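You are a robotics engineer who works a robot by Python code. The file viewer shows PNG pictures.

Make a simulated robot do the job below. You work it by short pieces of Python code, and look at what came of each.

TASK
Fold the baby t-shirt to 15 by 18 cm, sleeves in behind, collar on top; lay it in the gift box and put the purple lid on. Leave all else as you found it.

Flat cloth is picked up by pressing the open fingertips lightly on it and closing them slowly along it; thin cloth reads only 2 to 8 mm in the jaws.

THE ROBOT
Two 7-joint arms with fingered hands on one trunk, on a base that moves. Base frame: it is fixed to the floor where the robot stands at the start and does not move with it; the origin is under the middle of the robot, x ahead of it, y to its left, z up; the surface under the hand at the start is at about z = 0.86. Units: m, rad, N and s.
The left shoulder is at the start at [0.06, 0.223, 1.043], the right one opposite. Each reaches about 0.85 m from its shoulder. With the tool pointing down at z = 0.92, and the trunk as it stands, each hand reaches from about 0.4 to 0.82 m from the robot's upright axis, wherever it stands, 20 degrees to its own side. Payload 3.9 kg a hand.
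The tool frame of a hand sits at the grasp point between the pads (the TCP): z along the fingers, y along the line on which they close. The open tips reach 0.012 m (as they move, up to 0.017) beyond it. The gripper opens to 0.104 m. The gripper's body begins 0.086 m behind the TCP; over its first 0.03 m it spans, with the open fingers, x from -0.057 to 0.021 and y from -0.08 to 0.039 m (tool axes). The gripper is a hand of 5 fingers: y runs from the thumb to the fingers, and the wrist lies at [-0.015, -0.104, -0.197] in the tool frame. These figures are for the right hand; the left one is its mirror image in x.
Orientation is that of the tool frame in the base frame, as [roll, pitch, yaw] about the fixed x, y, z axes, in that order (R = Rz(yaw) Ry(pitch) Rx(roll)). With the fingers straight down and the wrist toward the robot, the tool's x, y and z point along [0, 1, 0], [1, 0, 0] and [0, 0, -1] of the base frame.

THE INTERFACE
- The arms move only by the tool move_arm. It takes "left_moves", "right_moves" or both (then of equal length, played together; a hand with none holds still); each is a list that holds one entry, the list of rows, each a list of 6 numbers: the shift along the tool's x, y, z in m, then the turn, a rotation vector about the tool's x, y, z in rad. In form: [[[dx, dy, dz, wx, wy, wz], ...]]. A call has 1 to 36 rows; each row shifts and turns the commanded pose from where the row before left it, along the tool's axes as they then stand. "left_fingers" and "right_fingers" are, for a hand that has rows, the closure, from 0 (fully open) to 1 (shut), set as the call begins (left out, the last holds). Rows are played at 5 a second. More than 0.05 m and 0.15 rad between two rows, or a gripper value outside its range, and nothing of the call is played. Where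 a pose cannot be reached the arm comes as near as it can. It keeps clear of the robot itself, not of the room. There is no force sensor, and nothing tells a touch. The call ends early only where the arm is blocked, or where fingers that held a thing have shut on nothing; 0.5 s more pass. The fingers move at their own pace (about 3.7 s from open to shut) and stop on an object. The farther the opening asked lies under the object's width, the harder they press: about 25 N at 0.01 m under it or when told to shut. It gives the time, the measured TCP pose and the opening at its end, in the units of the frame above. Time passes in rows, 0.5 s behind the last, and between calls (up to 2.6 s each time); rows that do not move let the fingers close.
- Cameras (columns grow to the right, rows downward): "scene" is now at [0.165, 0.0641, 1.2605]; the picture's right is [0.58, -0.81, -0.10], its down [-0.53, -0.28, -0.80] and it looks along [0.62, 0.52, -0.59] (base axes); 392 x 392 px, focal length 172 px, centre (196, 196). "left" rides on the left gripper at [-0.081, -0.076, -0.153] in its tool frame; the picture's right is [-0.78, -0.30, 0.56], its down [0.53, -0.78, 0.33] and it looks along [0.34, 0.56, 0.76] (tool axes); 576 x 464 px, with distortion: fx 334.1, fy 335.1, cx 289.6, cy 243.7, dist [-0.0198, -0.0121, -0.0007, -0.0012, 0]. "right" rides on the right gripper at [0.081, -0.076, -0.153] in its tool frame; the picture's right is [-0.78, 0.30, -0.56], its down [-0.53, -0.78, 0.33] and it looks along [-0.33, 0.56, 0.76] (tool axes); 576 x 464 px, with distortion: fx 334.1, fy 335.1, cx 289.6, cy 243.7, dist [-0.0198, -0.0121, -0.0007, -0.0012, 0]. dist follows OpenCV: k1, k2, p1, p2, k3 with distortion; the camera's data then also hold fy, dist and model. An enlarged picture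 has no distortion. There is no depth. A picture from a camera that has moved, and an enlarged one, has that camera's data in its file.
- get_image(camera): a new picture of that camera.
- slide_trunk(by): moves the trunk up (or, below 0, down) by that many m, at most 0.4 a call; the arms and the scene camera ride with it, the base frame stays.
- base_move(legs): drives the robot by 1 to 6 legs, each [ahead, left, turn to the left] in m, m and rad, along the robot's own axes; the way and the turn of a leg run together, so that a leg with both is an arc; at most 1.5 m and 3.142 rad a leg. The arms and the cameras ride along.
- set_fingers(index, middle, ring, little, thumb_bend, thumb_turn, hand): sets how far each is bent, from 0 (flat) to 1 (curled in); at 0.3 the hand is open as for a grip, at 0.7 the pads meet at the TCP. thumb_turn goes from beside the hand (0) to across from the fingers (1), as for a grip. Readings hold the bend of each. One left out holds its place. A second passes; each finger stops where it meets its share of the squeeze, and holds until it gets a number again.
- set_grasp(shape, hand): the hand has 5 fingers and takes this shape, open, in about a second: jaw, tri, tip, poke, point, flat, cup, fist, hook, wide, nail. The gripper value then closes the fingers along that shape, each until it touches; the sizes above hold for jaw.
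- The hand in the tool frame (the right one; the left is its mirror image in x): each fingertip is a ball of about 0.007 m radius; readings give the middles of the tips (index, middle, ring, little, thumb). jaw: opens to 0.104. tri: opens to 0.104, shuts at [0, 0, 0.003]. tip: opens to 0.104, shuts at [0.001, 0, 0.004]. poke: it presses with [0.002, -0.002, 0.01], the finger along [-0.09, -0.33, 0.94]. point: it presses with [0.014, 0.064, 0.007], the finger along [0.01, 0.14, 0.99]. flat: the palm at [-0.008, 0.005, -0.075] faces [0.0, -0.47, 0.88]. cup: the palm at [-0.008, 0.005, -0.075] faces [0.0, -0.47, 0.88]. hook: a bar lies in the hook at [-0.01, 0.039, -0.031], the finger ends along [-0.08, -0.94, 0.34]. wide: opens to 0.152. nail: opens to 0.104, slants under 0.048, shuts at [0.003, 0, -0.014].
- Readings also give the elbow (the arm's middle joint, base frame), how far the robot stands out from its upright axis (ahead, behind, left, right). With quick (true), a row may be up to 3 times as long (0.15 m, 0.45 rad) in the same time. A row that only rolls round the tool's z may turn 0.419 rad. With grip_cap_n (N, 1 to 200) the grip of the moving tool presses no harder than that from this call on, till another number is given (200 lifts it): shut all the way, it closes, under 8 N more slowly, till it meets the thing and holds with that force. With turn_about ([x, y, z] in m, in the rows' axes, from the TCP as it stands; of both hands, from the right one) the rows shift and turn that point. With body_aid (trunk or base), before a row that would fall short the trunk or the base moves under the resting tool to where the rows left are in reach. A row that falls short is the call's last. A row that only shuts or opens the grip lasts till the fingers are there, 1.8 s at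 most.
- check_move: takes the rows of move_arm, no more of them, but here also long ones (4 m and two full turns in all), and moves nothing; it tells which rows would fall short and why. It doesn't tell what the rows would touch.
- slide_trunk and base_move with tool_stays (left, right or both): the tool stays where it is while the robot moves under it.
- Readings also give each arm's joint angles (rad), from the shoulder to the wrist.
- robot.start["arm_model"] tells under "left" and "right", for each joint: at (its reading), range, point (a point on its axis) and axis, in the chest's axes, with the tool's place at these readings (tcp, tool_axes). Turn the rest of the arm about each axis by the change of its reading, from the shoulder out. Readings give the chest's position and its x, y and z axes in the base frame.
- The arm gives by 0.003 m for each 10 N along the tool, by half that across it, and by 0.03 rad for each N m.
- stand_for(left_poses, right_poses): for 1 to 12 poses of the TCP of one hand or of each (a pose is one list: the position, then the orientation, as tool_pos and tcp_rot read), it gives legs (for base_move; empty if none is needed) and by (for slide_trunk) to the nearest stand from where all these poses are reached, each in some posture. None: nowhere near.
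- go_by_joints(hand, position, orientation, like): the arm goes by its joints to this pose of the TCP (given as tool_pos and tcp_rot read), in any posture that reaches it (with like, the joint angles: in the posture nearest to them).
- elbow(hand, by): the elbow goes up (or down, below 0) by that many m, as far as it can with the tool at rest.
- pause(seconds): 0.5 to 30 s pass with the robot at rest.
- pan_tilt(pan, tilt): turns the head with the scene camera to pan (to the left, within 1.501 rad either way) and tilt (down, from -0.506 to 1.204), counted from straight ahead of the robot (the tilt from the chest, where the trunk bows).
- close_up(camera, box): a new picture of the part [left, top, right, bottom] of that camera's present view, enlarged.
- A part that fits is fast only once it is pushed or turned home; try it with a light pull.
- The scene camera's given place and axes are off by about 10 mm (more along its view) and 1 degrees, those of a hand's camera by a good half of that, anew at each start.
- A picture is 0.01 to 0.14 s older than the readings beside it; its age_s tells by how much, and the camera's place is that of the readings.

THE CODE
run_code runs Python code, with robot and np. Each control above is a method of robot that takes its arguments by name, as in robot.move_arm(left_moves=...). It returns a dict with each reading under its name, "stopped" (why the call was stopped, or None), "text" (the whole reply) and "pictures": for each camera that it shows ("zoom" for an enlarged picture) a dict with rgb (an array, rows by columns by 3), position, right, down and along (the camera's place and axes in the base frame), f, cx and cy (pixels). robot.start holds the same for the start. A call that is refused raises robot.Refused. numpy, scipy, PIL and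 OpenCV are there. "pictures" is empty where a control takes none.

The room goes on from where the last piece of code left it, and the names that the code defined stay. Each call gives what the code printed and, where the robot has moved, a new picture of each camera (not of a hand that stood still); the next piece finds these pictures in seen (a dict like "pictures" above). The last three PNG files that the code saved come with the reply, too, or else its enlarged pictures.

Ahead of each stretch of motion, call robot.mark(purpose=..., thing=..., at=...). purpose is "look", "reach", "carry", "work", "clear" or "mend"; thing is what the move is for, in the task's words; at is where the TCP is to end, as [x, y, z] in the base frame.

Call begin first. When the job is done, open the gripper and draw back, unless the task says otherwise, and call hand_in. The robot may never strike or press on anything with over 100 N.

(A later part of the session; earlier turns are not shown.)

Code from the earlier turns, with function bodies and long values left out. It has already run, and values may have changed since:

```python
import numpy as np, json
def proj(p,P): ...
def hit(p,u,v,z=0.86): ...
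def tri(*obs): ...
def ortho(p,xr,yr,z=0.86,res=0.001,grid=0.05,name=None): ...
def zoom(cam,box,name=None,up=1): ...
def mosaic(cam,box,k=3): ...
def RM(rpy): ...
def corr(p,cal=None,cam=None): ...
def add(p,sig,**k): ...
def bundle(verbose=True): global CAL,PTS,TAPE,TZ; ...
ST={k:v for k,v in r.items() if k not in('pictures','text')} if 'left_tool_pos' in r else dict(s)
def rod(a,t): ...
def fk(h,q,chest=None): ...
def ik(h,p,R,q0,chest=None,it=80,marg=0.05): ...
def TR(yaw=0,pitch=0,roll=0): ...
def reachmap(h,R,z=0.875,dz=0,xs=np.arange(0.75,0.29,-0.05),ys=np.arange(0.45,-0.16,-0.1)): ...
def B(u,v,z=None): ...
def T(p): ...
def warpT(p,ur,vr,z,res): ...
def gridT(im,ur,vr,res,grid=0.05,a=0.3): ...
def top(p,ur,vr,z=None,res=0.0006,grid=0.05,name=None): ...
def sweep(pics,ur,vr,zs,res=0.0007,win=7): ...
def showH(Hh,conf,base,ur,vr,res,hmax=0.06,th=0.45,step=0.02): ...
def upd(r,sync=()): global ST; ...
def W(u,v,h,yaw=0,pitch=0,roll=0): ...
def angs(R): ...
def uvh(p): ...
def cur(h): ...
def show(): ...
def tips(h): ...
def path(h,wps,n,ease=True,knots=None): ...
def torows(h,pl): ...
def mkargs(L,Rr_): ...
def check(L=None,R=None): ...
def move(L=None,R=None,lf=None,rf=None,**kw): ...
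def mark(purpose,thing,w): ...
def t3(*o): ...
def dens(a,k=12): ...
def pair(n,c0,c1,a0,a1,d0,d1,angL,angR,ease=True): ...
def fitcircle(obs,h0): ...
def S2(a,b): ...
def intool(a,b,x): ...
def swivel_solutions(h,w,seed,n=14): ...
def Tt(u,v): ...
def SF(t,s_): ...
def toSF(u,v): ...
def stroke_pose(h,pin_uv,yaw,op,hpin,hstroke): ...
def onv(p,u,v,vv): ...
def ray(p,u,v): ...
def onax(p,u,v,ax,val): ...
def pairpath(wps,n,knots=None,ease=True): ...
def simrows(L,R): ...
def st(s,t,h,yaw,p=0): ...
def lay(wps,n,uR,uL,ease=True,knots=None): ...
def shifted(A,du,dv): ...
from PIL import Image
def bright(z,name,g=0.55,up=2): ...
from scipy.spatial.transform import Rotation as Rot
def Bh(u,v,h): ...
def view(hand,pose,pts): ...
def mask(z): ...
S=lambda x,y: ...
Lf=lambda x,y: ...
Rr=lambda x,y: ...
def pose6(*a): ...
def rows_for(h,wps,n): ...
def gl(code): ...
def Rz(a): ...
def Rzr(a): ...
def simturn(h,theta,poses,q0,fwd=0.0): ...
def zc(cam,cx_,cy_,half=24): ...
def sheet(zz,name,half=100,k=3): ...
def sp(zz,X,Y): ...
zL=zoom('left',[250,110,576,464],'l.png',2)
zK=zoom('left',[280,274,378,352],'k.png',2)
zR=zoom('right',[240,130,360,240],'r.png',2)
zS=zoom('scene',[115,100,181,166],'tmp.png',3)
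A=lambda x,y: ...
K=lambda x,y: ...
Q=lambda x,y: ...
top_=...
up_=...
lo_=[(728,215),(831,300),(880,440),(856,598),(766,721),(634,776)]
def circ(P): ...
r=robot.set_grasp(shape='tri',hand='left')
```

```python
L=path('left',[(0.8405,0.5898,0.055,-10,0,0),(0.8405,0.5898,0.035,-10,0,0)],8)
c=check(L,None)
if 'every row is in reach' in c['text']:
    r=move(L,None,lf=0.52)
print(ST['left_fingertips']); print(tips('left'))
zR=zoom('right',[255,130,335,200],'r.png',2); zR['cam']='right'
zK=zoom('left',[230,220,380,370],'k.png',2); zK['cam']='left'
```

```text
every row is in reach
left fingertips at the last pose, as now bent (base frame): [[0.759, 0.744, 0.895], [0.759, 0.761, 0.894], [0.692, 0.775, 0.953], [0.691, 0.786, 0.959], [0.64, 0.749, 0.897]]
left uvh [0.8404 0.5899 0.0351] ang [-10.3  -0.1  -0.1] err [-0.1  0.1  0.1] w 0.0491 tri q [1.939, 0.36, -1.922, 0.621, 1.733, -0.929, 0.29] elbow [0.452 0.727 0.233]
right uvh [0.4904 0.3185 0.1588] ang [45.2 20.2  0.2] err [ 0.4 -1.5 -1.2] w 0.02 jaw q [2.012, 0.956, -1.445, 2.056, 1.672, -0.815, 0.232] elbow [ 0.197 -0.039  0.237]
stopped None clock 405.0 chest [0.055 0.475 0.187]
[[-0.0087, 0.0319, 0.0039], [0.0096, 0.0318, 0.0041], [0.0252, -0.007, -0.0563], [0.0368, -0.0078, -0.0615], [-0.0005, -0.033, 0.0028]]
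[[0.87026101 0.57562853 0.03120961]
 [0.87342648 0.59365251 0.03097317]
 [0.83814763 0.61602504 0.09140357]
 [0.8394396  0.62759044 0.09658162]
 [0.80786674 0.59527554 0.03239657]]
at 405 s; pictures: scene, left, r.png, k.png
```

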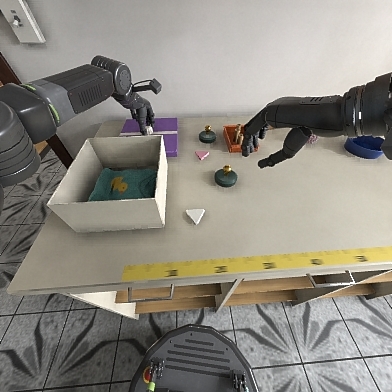

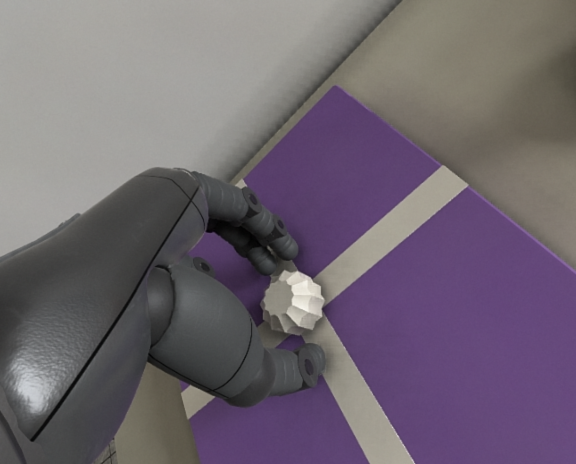

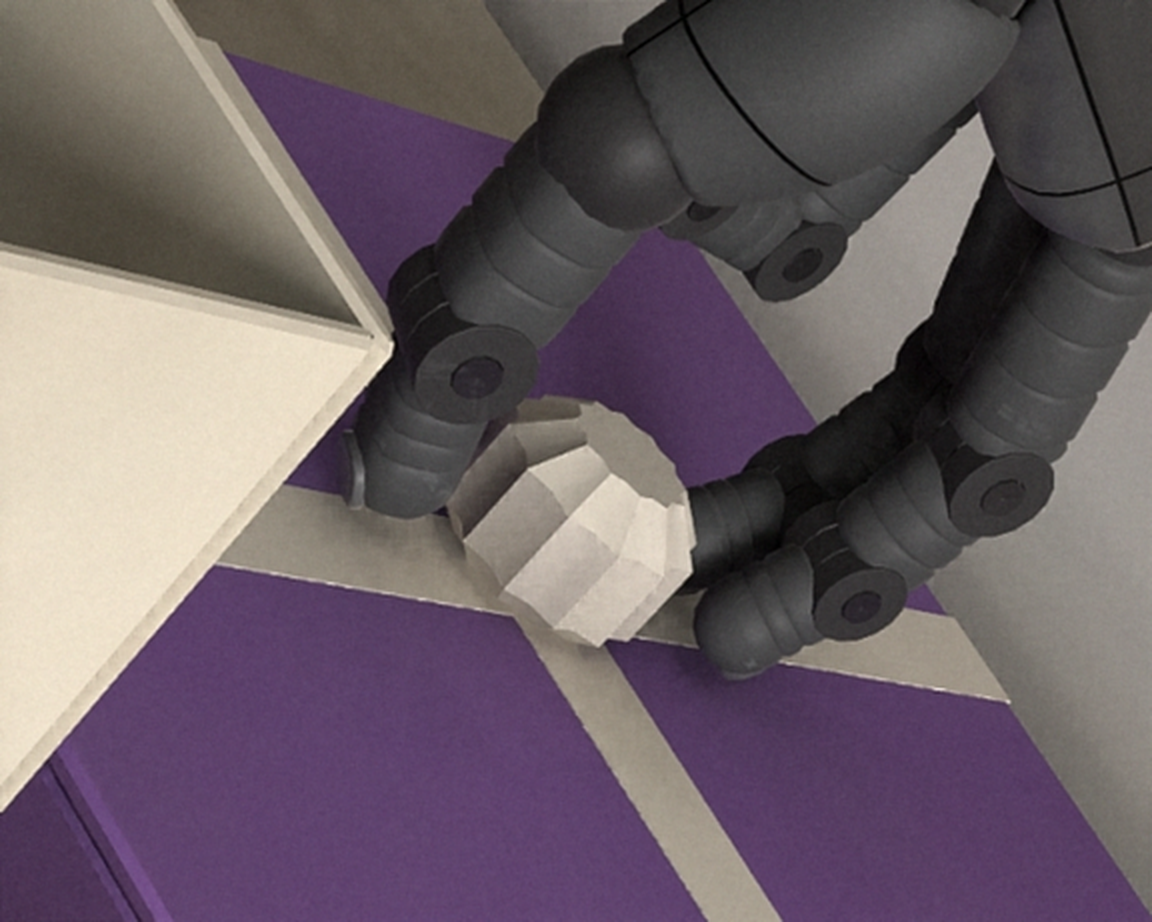

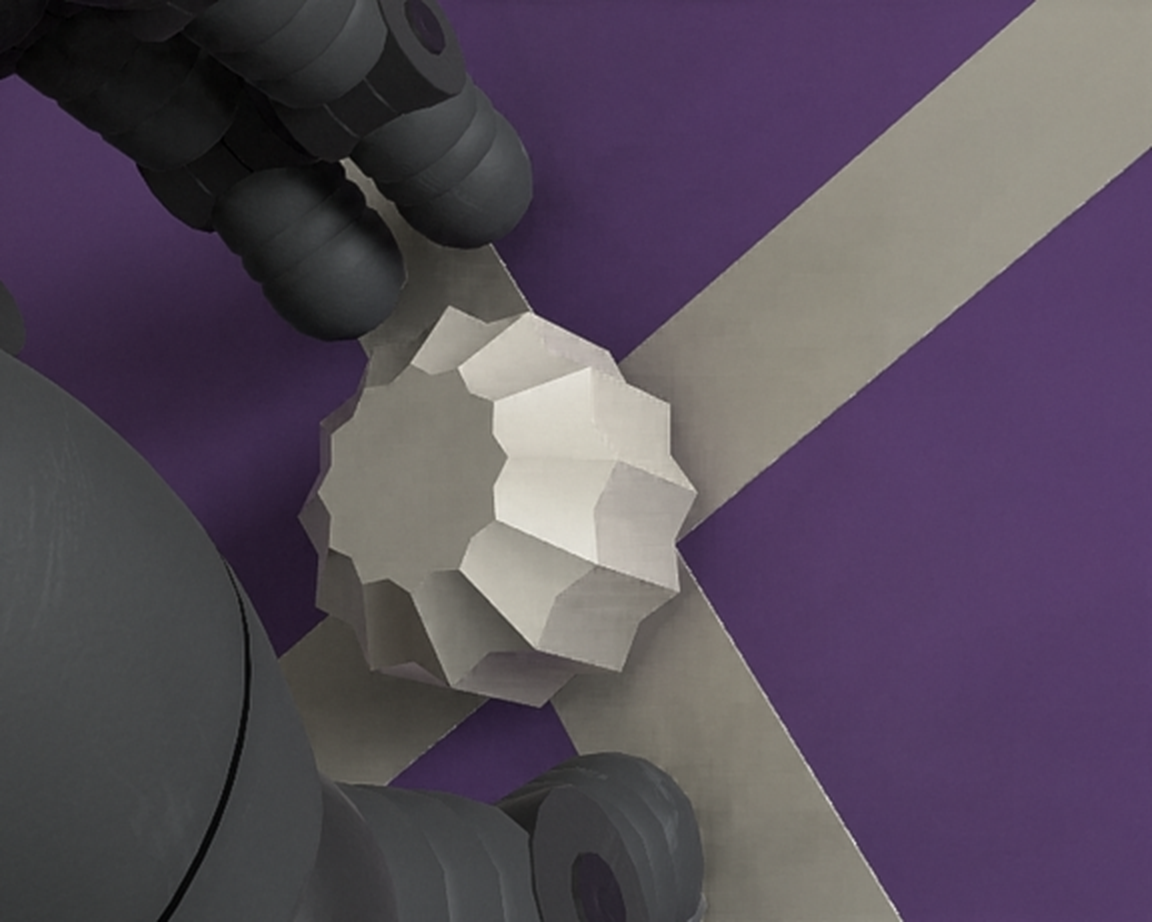

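```python
L=np.array([cur('left')]*4)
r=move(L,None,lf=1.0,grip_cap_n=12)
print(ST['left_fingertips']); print(tips('left'))
zR=zoom('right',[255,130,335,200],'r.png',2); zR['cam']='right'
zG=zoom('left',[170,70,576,464],'k.png',2); zG['cam']='left'
```

```text
left uvh [0.8406 0.5901 0.0355] ang [-10.3  -0.1  -0.1] err [0.1 0.3 0.5] w 0.0238 tri q [1.941, 0.36, -1.922, 0.621, 1.733, -0.929, 0.29] elbow [0.453 0.728 0.234]
right uvh [0.4904 0.3185 0.1587] ang [45.2 20.2  0.2] err [ 0.4 -1.5 -1.3] w 0.02 jaw q [2.012, 0.956, -1.445, 2.056, 1.672, -0.815, 0.23] elbow [ 0.197 -0.039  0.237]
stopped None clock 407.2 chest [0.055 0.475 0.187]
[[-0.0086, 0.0188, 0.0034], [0.0094, 0.0187, 0.0041], [0.0252, -0.0059, -0.0642], [0.0359, -0.0072, -0.0696], [-0.0003, -0.0231, 0.0032]]
[[0.85752916 0.57823947 0.03213027]
 [0.86064015 0.59596742 0.03139443]
 [0.83938443 0.61601709 0.09970179]
 [0.84002427 0.62678645 0.10508244]
 [0.81778209 0.59388069 0.0323804 ]]
at 407 s; pictures: scene, left, r.png, k.png
```

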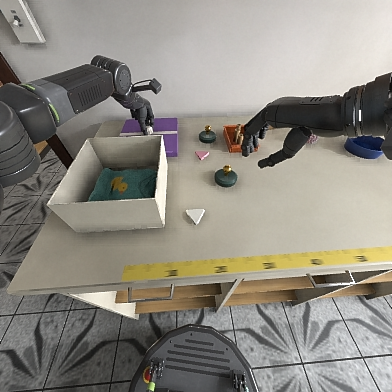

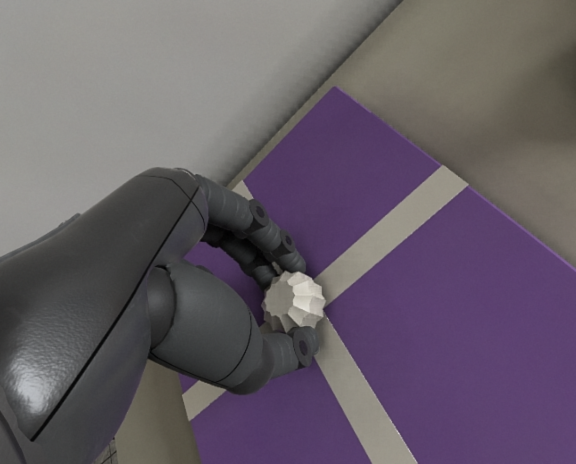

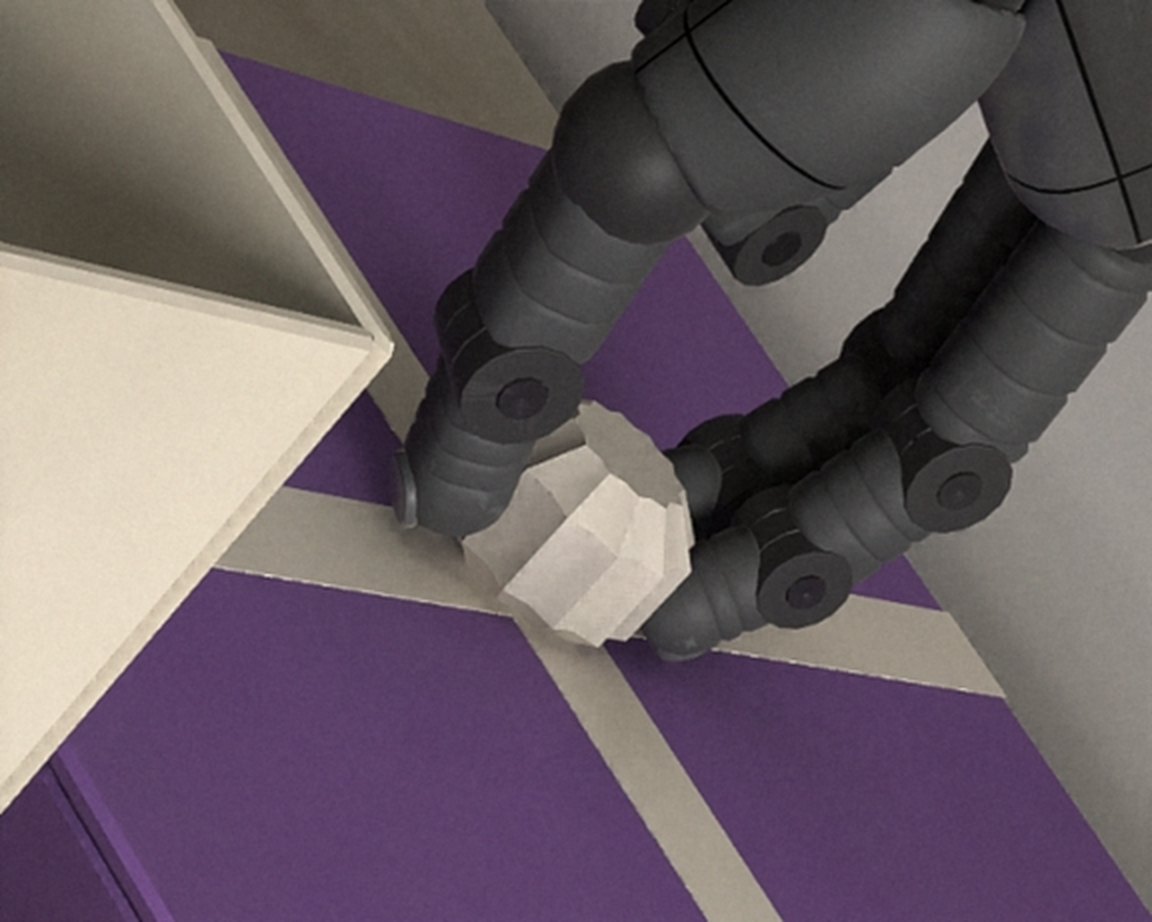

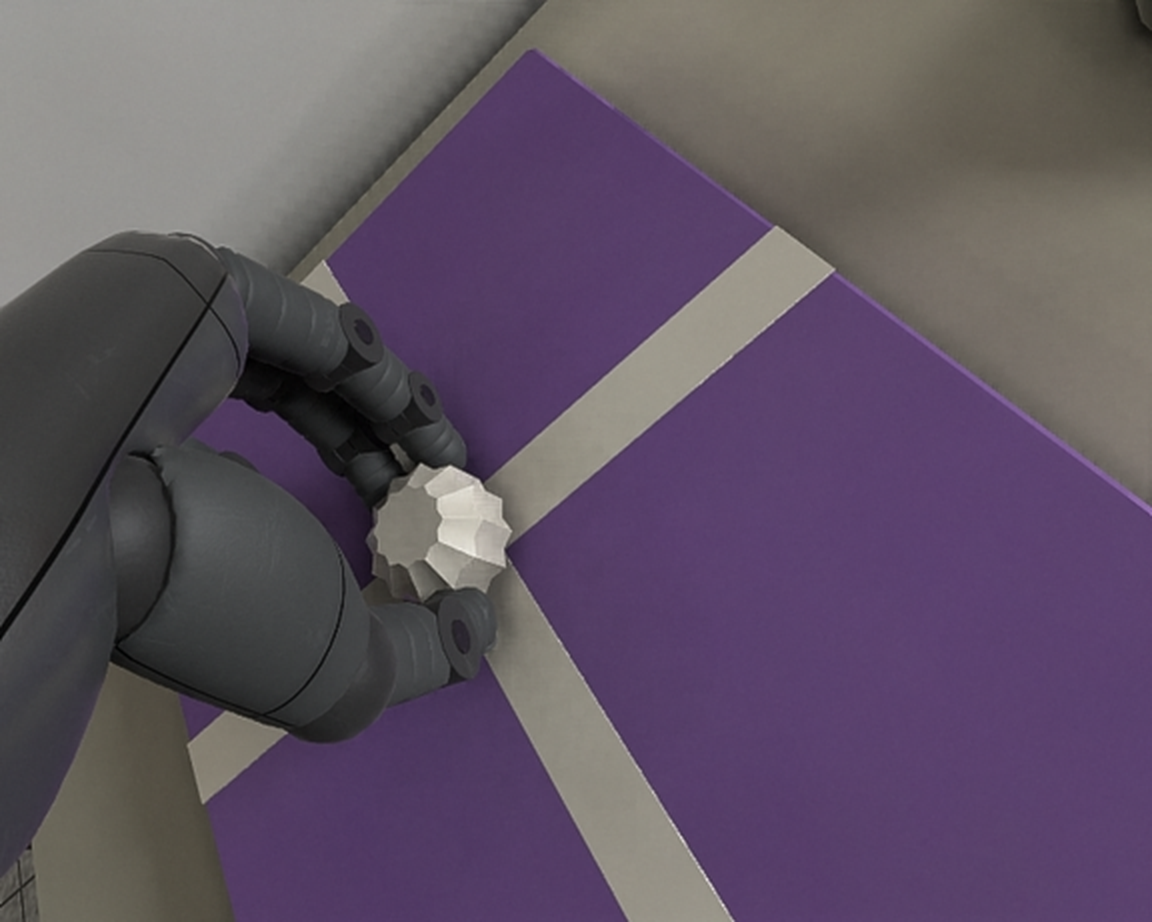

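```python
L=path('left',[(0.8400,0.5898,0.06,-10,0,0),(0.832,0.591,0.12,-10,0,0),(0.815,0.594,0.165,-9.8,0,0)],10)
c=check(L,None)
if 'every row is in reach' in c['text']:
    mark('carry','purple lid',[0.559,0.6175,0.125])
    r=move(L,None)
print(ST['left_fingertips'])
zG2=zoom('left',[170,70,576,464],'k.png',2); zG2['cam']='left'
zR=zoom('right',[220,20,440,200],'r.png',2); zR['cam']='right'
```

```text
every row is in reach
left fingertips at the last pose, as now bent (base frame): [[0.694, 0.741, 1.024], [0.692, 0.759, 1.024], [0.667, 0.774, 1.092], [0.666, 0.785, 1.097], [0.651, 0.748, 1.025]]
left uvh [0.8143 0.5935 0.166 ] ang [-9.8 -0.   0. ] err [-0.7 -0.5  1. ] w 0.0238 tri q [2.15, 0.363, -1.89, 0.628, 1.761, -1.148, 0.276] elbow [0.435 0.732 0.298]
right uvh [0.4902 0.3184 0.1588] ang [45.2 20.2  0.2] err [ 0.2 -1.6 -1.2] w 0.02 jaw q [2.011, 0.956, -1.445, 2.056, 1.67, -0.813, 0.23] elbow [ 0.197 -0.039  0.237]
stopped None clock 409.6 chest [0.054 0.475 0.187]
[[-0.0086, 0.0188, 0.0034], [0.0094, 0.0187, 0.0041], [0.0254, -0.0042, -0.0655], [0.0369, -0.0047, -0.0699], [0.0, -0.0213, 0.0035]]
at 410 s; pictures: scene, left, k.png, r.png
```

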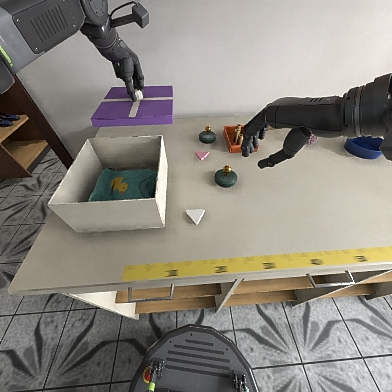

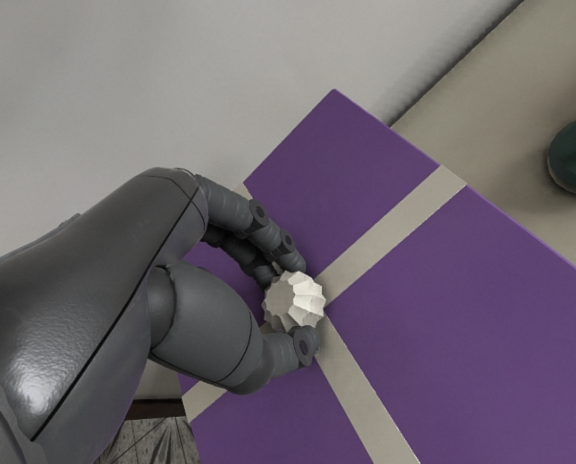

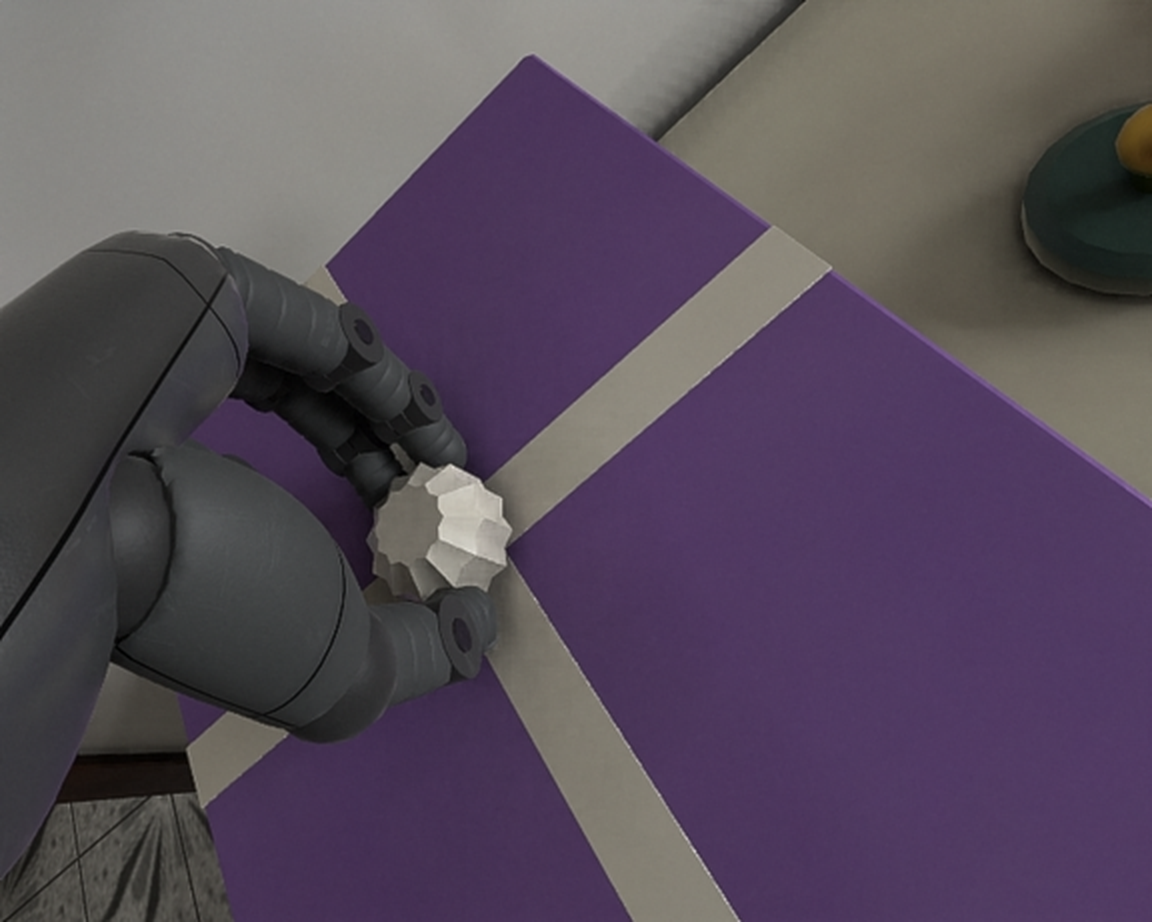

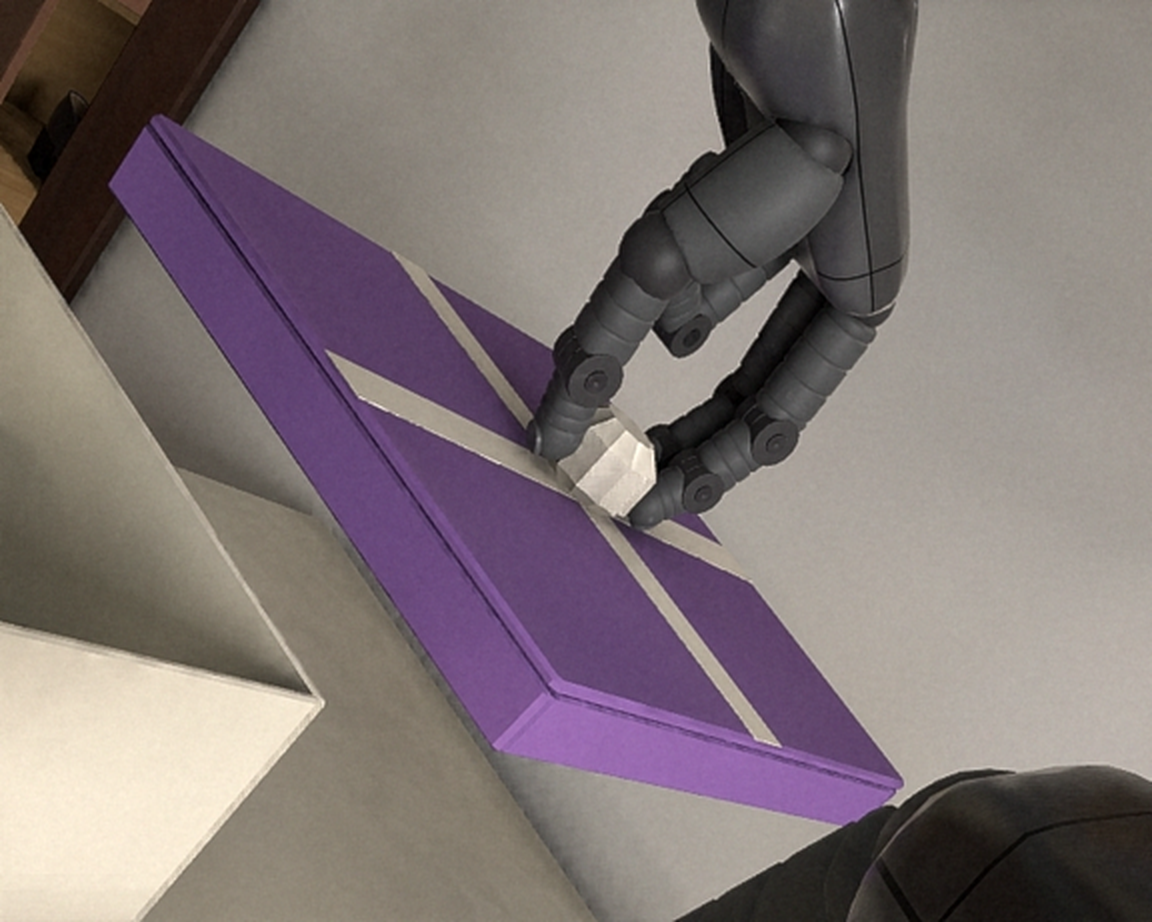

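```python
L=path('left',[(0.70,0.605,0.168,-9.6,0,0),(0.585,0.6155,0.163,-9.5,0,0),(0.5583,0.618,0.152,-9.5,0,0)],14)
c=check(L,None)
if 'every row is in reach' in c['text']:
    r=move(L,None)
zG3=zoom('left',[170,70,576,464],'k.png',2); zG3['cam']='left'
zR=zoom('right',[0,0,330,230],'r.png',2); zR['cam']='right'
zS=zoom('scene',[35,100,185,250],'s.png',3); zS['cam']='scene'
```

```text
every row is in reach
left fingertips at the last pose, as now bent (base frame): [[0.438, 0.711, 1.011], [0.436, 0.729, 1.011], [0.412, 0.744, 1.081], [0.412, 0.756, 1.085], [0.396, 0.719, 1.012]]
left uvh [0.5581 0.6174 0.1519] ang [-9.8 -0.1 -0.1] err [-0.2 -0.6 -0.1] w 0.0244 tri q [2.599, 0.969, -2.021, 2.023, 1.546, -1.272, 1.044] elbow [0.316 0.917 0.324]
right uvh [0.4903 0.3192 0.159 ] ang [45.1 20.1  0.1] err [ 0.3 -0.8 -1. ] w 0.02 jaw q [2.014, 0.953, -1.443, 2.053, 1.674, -0.817, 0.23] elbow [ 0.198 -0.039  0.236]
stopped None clock 413.6 chest [0.054 0.475 0.186]
at 414 s; pictures: scene, left, k.png, r.png, s.png
```

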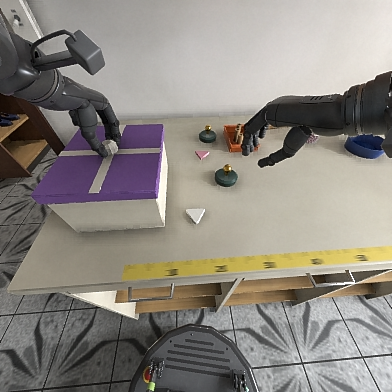

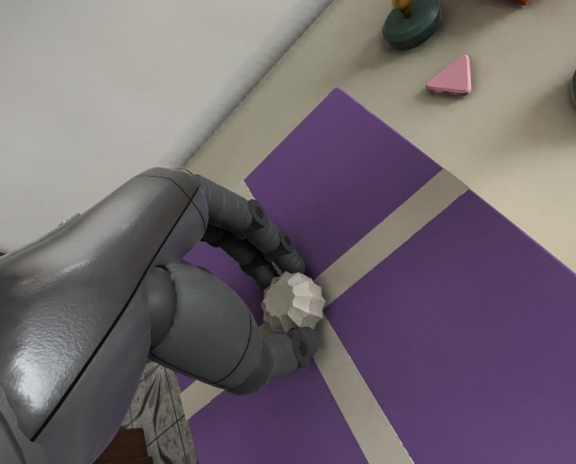

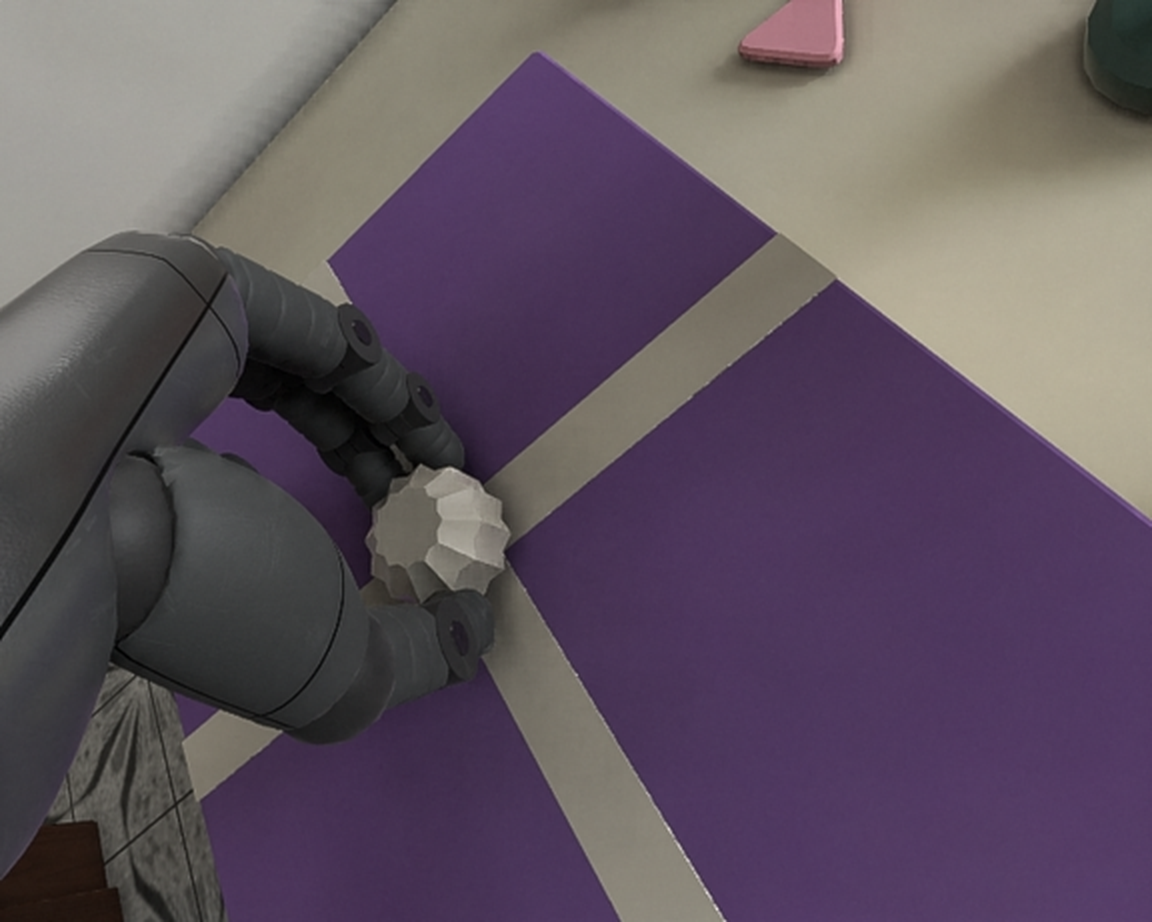

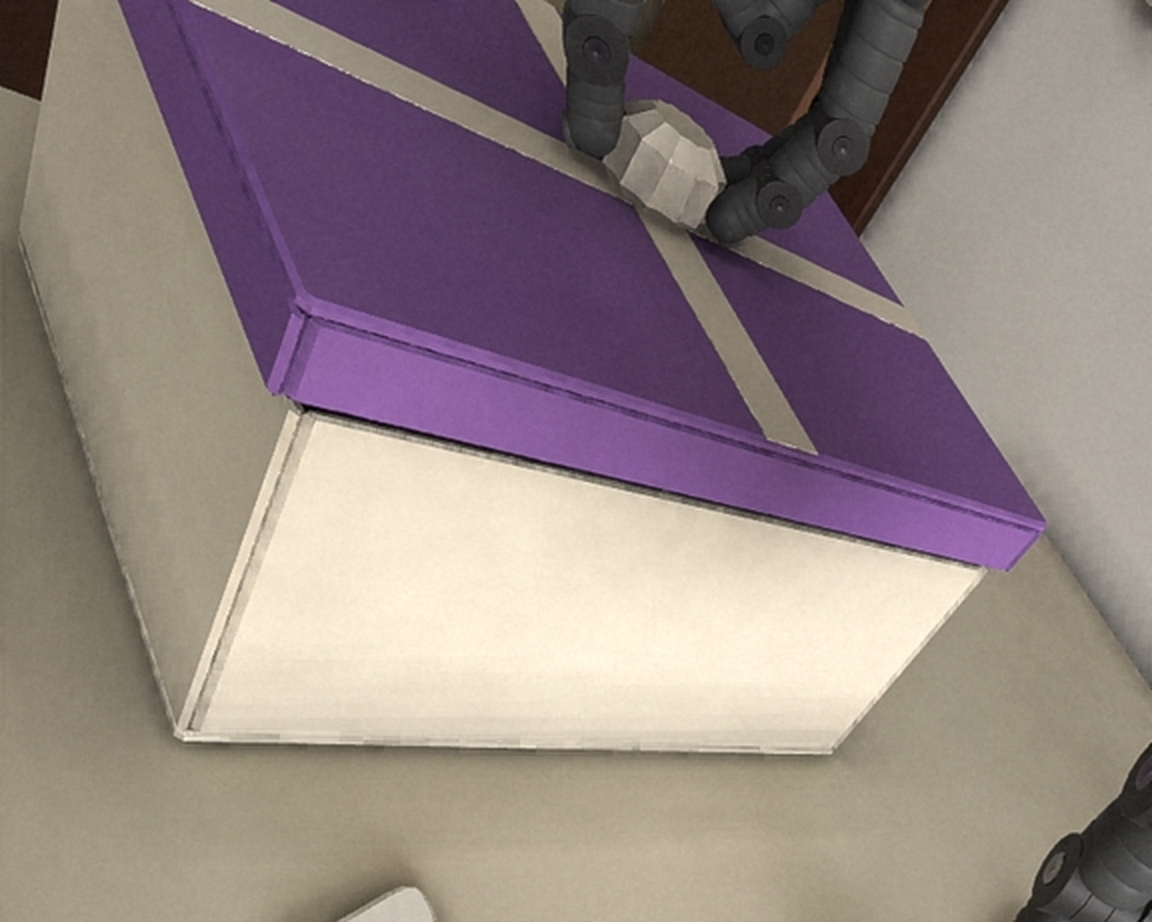

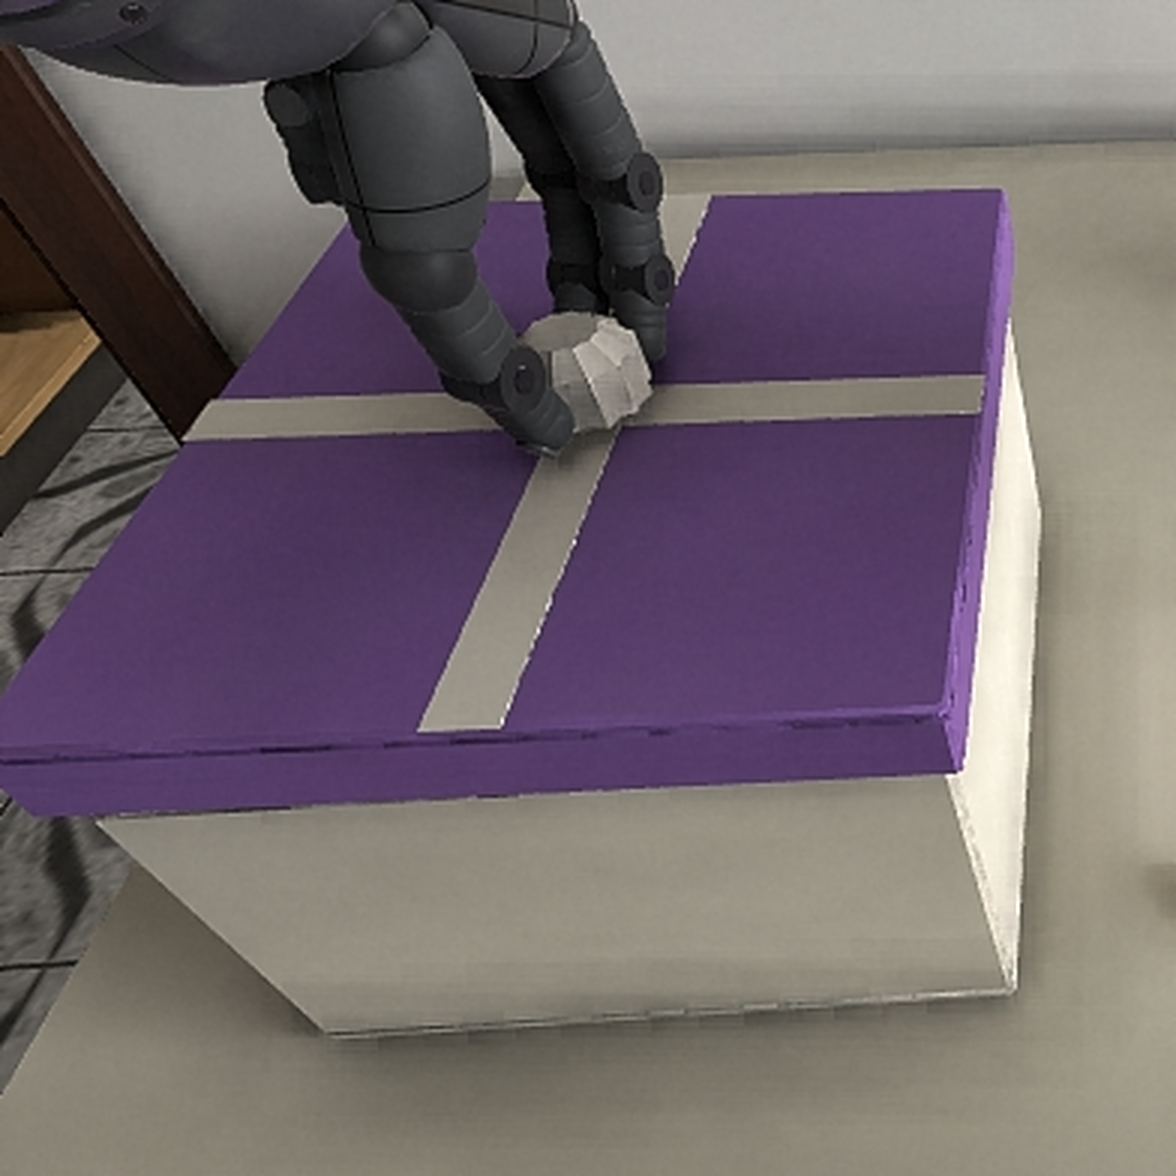

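```python
from scipy.optimize import least_squares
a_,b_,w_=0.1212,0.108,0.0092
MP={'Rf':(w_,-b_,0),'Rn':(-w_,-b_,0),'Lf':(w_,b_,0),'Ln':(-w_,b_,0),'Nl':(-a_,w_,0),'Nr':(-a_,-w_,0),'Fl':(a_,w_,0),'Fr':(a_,-w_,0)}
def fitlid(obs,x0):
    rays=[]
    for nm,(z,x,y) in obs:
        p1=np.array(onax(z,x,y,2,0.0)); p2=np.array(onax(z,x,y,2,0.2)); d=(p2-p1)/np.linalg.norm(p2-p1)
        rays.append((np.array(MP[nm]),p1,d))
    def f(x):
        Rm_=Rot.from_euler('xyz',x[3:],degrees=True).as_matrix(); e=[]
        for m,p1,d in rays:
            q=x[:3]+Rm_@m-p1; e+=list(q-(q@d)*d)
        return np.array(e)*1000
    s=least_squares(f,x0)
    return s.x,np.round(np.linalg.norm(s.fun.reshape(-1,3),axis=1),1)
oS=[(n_,(zS,x/3,y/3)) for n_,x,y in [('Rf',982,375),('Rn',980,412),('Lf',212,401),('Ln',183,442),('Nl',418,731),('Nr',502,728),('Fr',712,196)]]
oR=[(n_,(zR,x/2,y/2)) for n_,x,y in [('Rn',767,438),('Rf',817,454),('Fr',925,338),('Fl',903,306)]]
oL=[(n_,(zG3,x/2,y/2)) for n_,x,y in [('Rf',779,233),('Rn',836,279),('Fr',328,261),('Lf',183,741),('Ln',199,799)]]
x0=np.array([0.559,0.617,0.137,0,0,0.])
for o_ in (oS+oR+oL,oS+oR,oS+oL,oS):
    x_,e_=fitlid(o_,x0); print(np.round(x_[:3],4),np.round(x_[3:],2),e_)
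print('box bottom corners',np.round(onax(zS,1016/3,993/3,2,0.0005),4),np.round(onax(zS,328/3,1037/3,2,0.0005),4),np.round(onax(zR,180/2,740/2,2,0.0005),4),np.round(onax(zR,833/2,753/2,2,0.0005),4))
print('lid near right bottom',t3((zS,961/3,771/3),(zR,276/2,394/2)))
```

```text
[0.5581 0.6174 0.1371] [ 0.61  0.5  -0.05] [0.7 0.3 1.2 1.3 1.2 0.9 0.4 0.6 0.8 1.9 2.2 0.4 0.4 0.7 0.7 1.3]
[0.5574 0.6171 0.1376] [0.63 0.61 0.17] [1.  0.4 1.7 1.7 1.1 0.6 0.6 0.6 0.9 1.4 1.6]
[0.559  0.6173 0.1364] [ 0.72  0.57 -0.11] [1.  0.6 0.5 0.6 0.7 0.4 0.3 0.7 0.6 0.3 0.7 0.3]
[0.5609 0.6182 0.1352] [ 0.65  0.34 -0.06] [0.4 0.4 0.3 0.  0.1 0.3 0.3]
box bottom corners [4.431e-01 5.141e-01 5.000e-04] [4.432e-01 7.188e-01 5.000e-04] [4.437e-01 5.124e-01 5.000e-04] [6.722e-01 5.128e-01 5.000e-04]
lid near right bottom (array([0.4384, 0.5108, 0.1129]), [0.0, 0.0])
at 414 s; pictures: none, as the robot has not moved
```

```python
L=path('left',[(0.5586,0.618,0.145,-9.5,0.5,-0.6),(0.5586,0.618,0.134,-9.5,0.5,-0.6),(0.5586,0.618,0.1245,-9.5,0.5,-0.6)],8)
c=check(L,None)
if 'every row is in reach' in c['text']:
    mark('carry','purple lid',[0.5586,0.618,0.1245])
    r=move(L,None)
print(ST['left_fingertips'])
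zG3=zoom('left',[170,70,576,464],'k.png',2); zG3['cam']='left'
zR=zoom('right',[0,0,330,230],'r.png',2); zR['cam']='right'
zS=zoom('scene',[35,100,185,250],'s.png',3); zS['cam']='scene'
```

```text
every row is in reach
left fingertips at the last pose, as now bent (base frame): [[0.438, 0.712, 0.983], [0.436, 0.729, 0.983], [0.413, 0.745, 1.053], [0.411, 0.757, 1.057], [0.396, 0.718, 0.984]]
left uvh [0.5589 0.6171 0.1253] ang [-9.2  0.4 -0.6] err [ 0.3 -0.9  0.8] w 0.0247 tri q [2.552, 0.991, -2.04, 2.073, 1.47, -1.234, 1.105] elbow [0.32  0.922 0.313]
right uvh [0.4903 0.3193 0.159 ] ang [45.1 20.1  0.1] err [ 0.3 -0.7 -1. ] w 0.02 jaw q [2.014, 0.953, -1.443, 2.053, 1.674, -0.817, 0.229] elbow [ 0.198 -0.039  0.236]
stopped None clock 415.4 chest [0.054 0.475 0.186]
[[-0.008, 0.0184, 0.0044], [0.0094, 0.0187, 0.0041], [0.024, -0.0038, -0.0659], [0.0369, -0.0047, -0.0699], [0.0, -0.023, 0.003]]
at 416 s; pictures: scene, left, k.png, r.png, s.png
```

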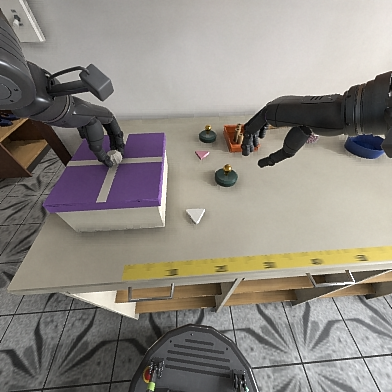

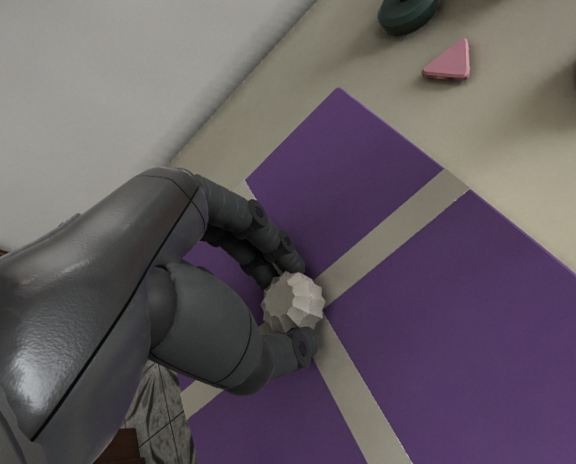

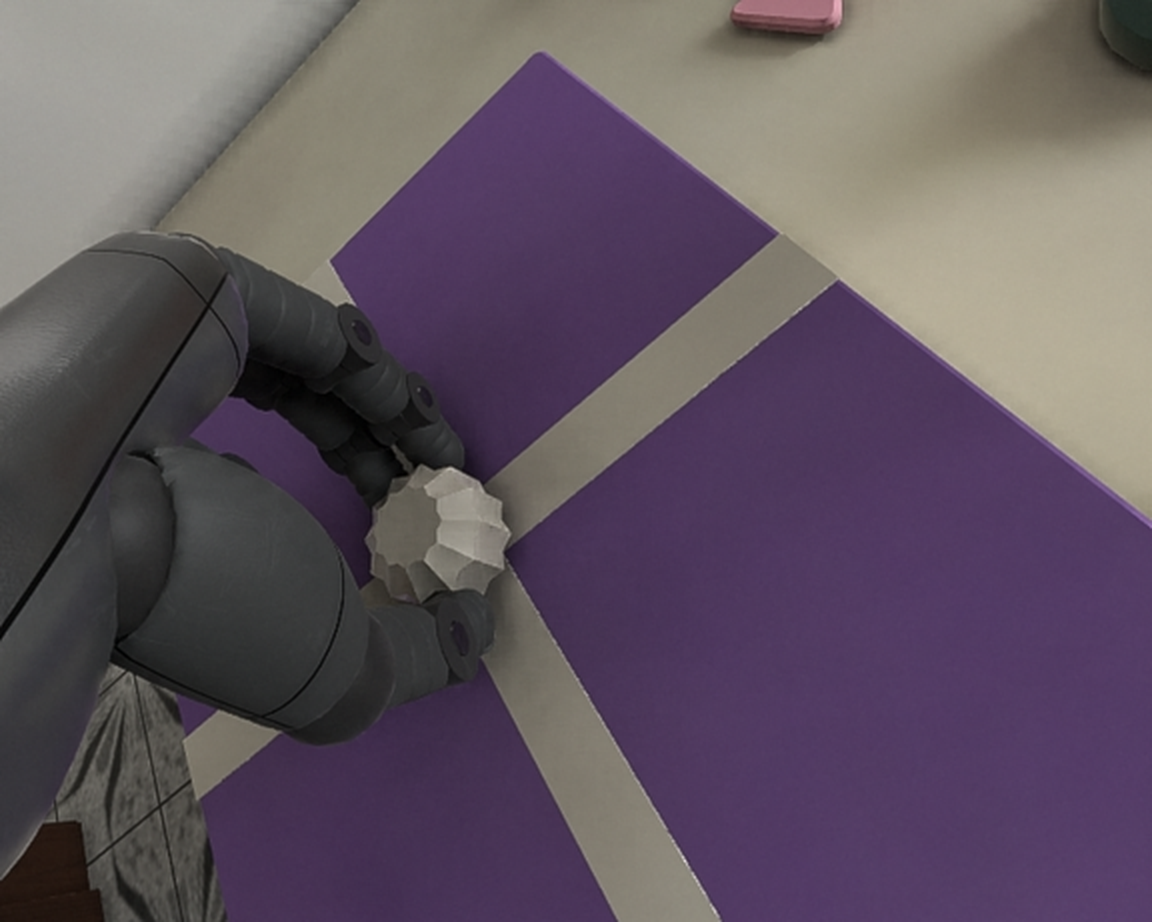

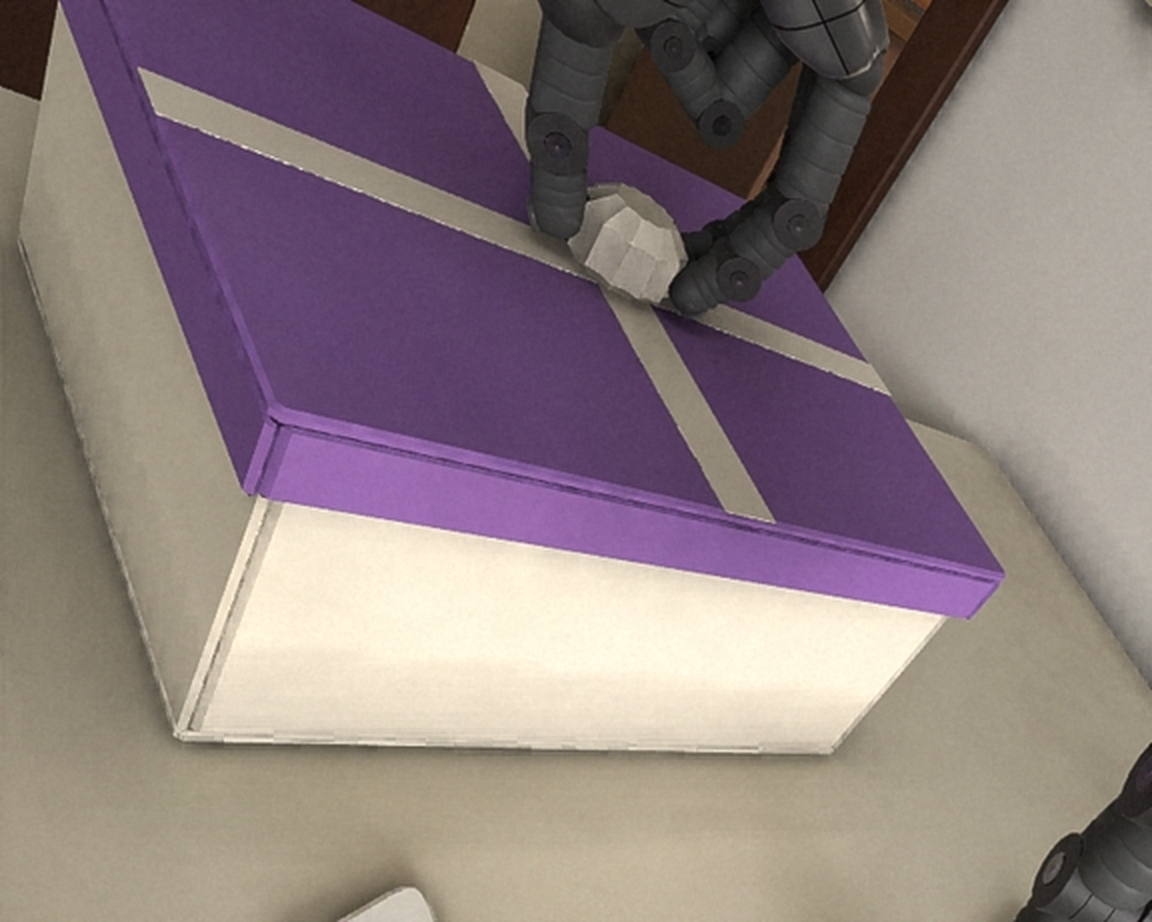

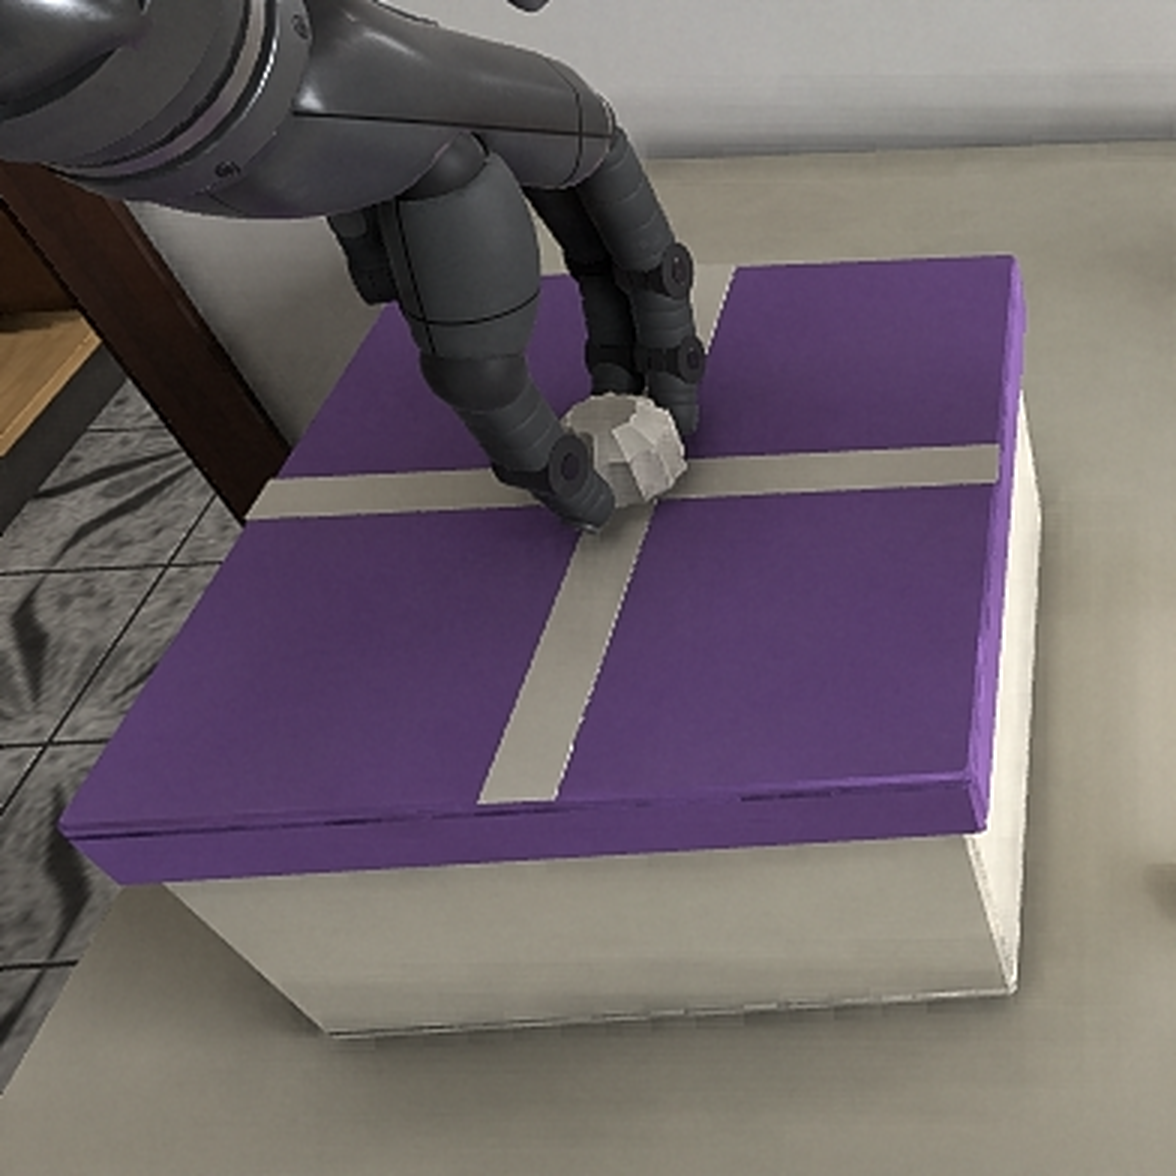

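```python
oS=[(n_,(zS,x/3,y/3)) for n_,x,y in [('Rf',998,444),('Rn',997,482),('Lf',274,480),('Ln',247,520),('Nl',479,802),('Nr',555,799),('Fr',736,267)]]
oR=[(n_,(zR,x/2,y/2)) for n_,x,y in [('Rn',725,511),('Rf',775,521),('Fr',892,396),('Fl',869,363),('Nl',138,67),('Nr',156,114),('Ln',472,60)]]
oL=[(n_,(zG3,x/2,y/2)) for n_,x,y in [('Rf',780,233),('Rn',838,280),('Fr',330,261),('Lf',184,740),('Ln',200,798)]]
x_,e_=fitlid(oS+oR+oL,x0); print(np.round(x_[:3],4),np.round(x_[3:],2),e_)
L=path('left',[(0.5586,0.618,0.1185,-9.5,0.5,-0.6)],4)
c=check(L,None)
if 'every row is in reach' in c['text']:
    mark('work','purple lid',[0.5586,0.618,0.1185])
    r=move(L,None)
print(ST['left_fingertips'])
zG3=zoom('left',[170,70,576,464],'k.png',2); zG3['cam']='left'
zR=zoom('right',[0,0,330,230],'r.png',2); zR['cam']='right'
zS=zoom('scene',[35,100,185,250],'s.png',3); zS['cam']='scene'
```

```text
[0.5592 0.6169 0.1103] [-0.19  0.31  0.06] [0.7 0.1 1.5 1.2 1.4 0.6 0.8 0.6 1.2 0.5 1.6 0.3 0.3 0.2 0.3 0.5 0.6 0.5
 0.7]
every row is in reach
left fingertips at the last pose, as now bent (base frame): [[0.438, 0.712, 0.977], [0.436, 0.729, 0.977], [0.413, 0.745, 1.047], [0.411, 0.757, 1.051], [0.396, 0.718, 0.978]]
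left uvh [0.5589 0.6167 0.1237] ang [-9.2  0.7 -0.6] err [ 0.3 -1.3  5.2] w 0.0255 tri q [2.545, 0.993, -2.04, 2.077, 1.457, -1.229, 1.11] elbow [0.32  0.922 0.312]
right uvh [0.4901 0.319  0.159 ] ang [45.2 20.1  0.2] err [ 0.1 -1.  -1. ] w 0.02 jaw q [2.012, 0.953, -1.443, 2.051, 1.676, -0.815, 0.229] elbow [ 0.198 -0.039  0.236]
stopped None clock 416.6 chest [0.053 0.475 0.186]
[[-0.008, 0.0184, 0.0044], [0.0094, 0.0187, 0.0041], [0.024, -0.0038, -0.0659], [0.0369, -0.0047, -0.0699], [0.0, -0.023, 0.003]]
at 417 s; pictures: scene, k.png, r.png, s.png
```

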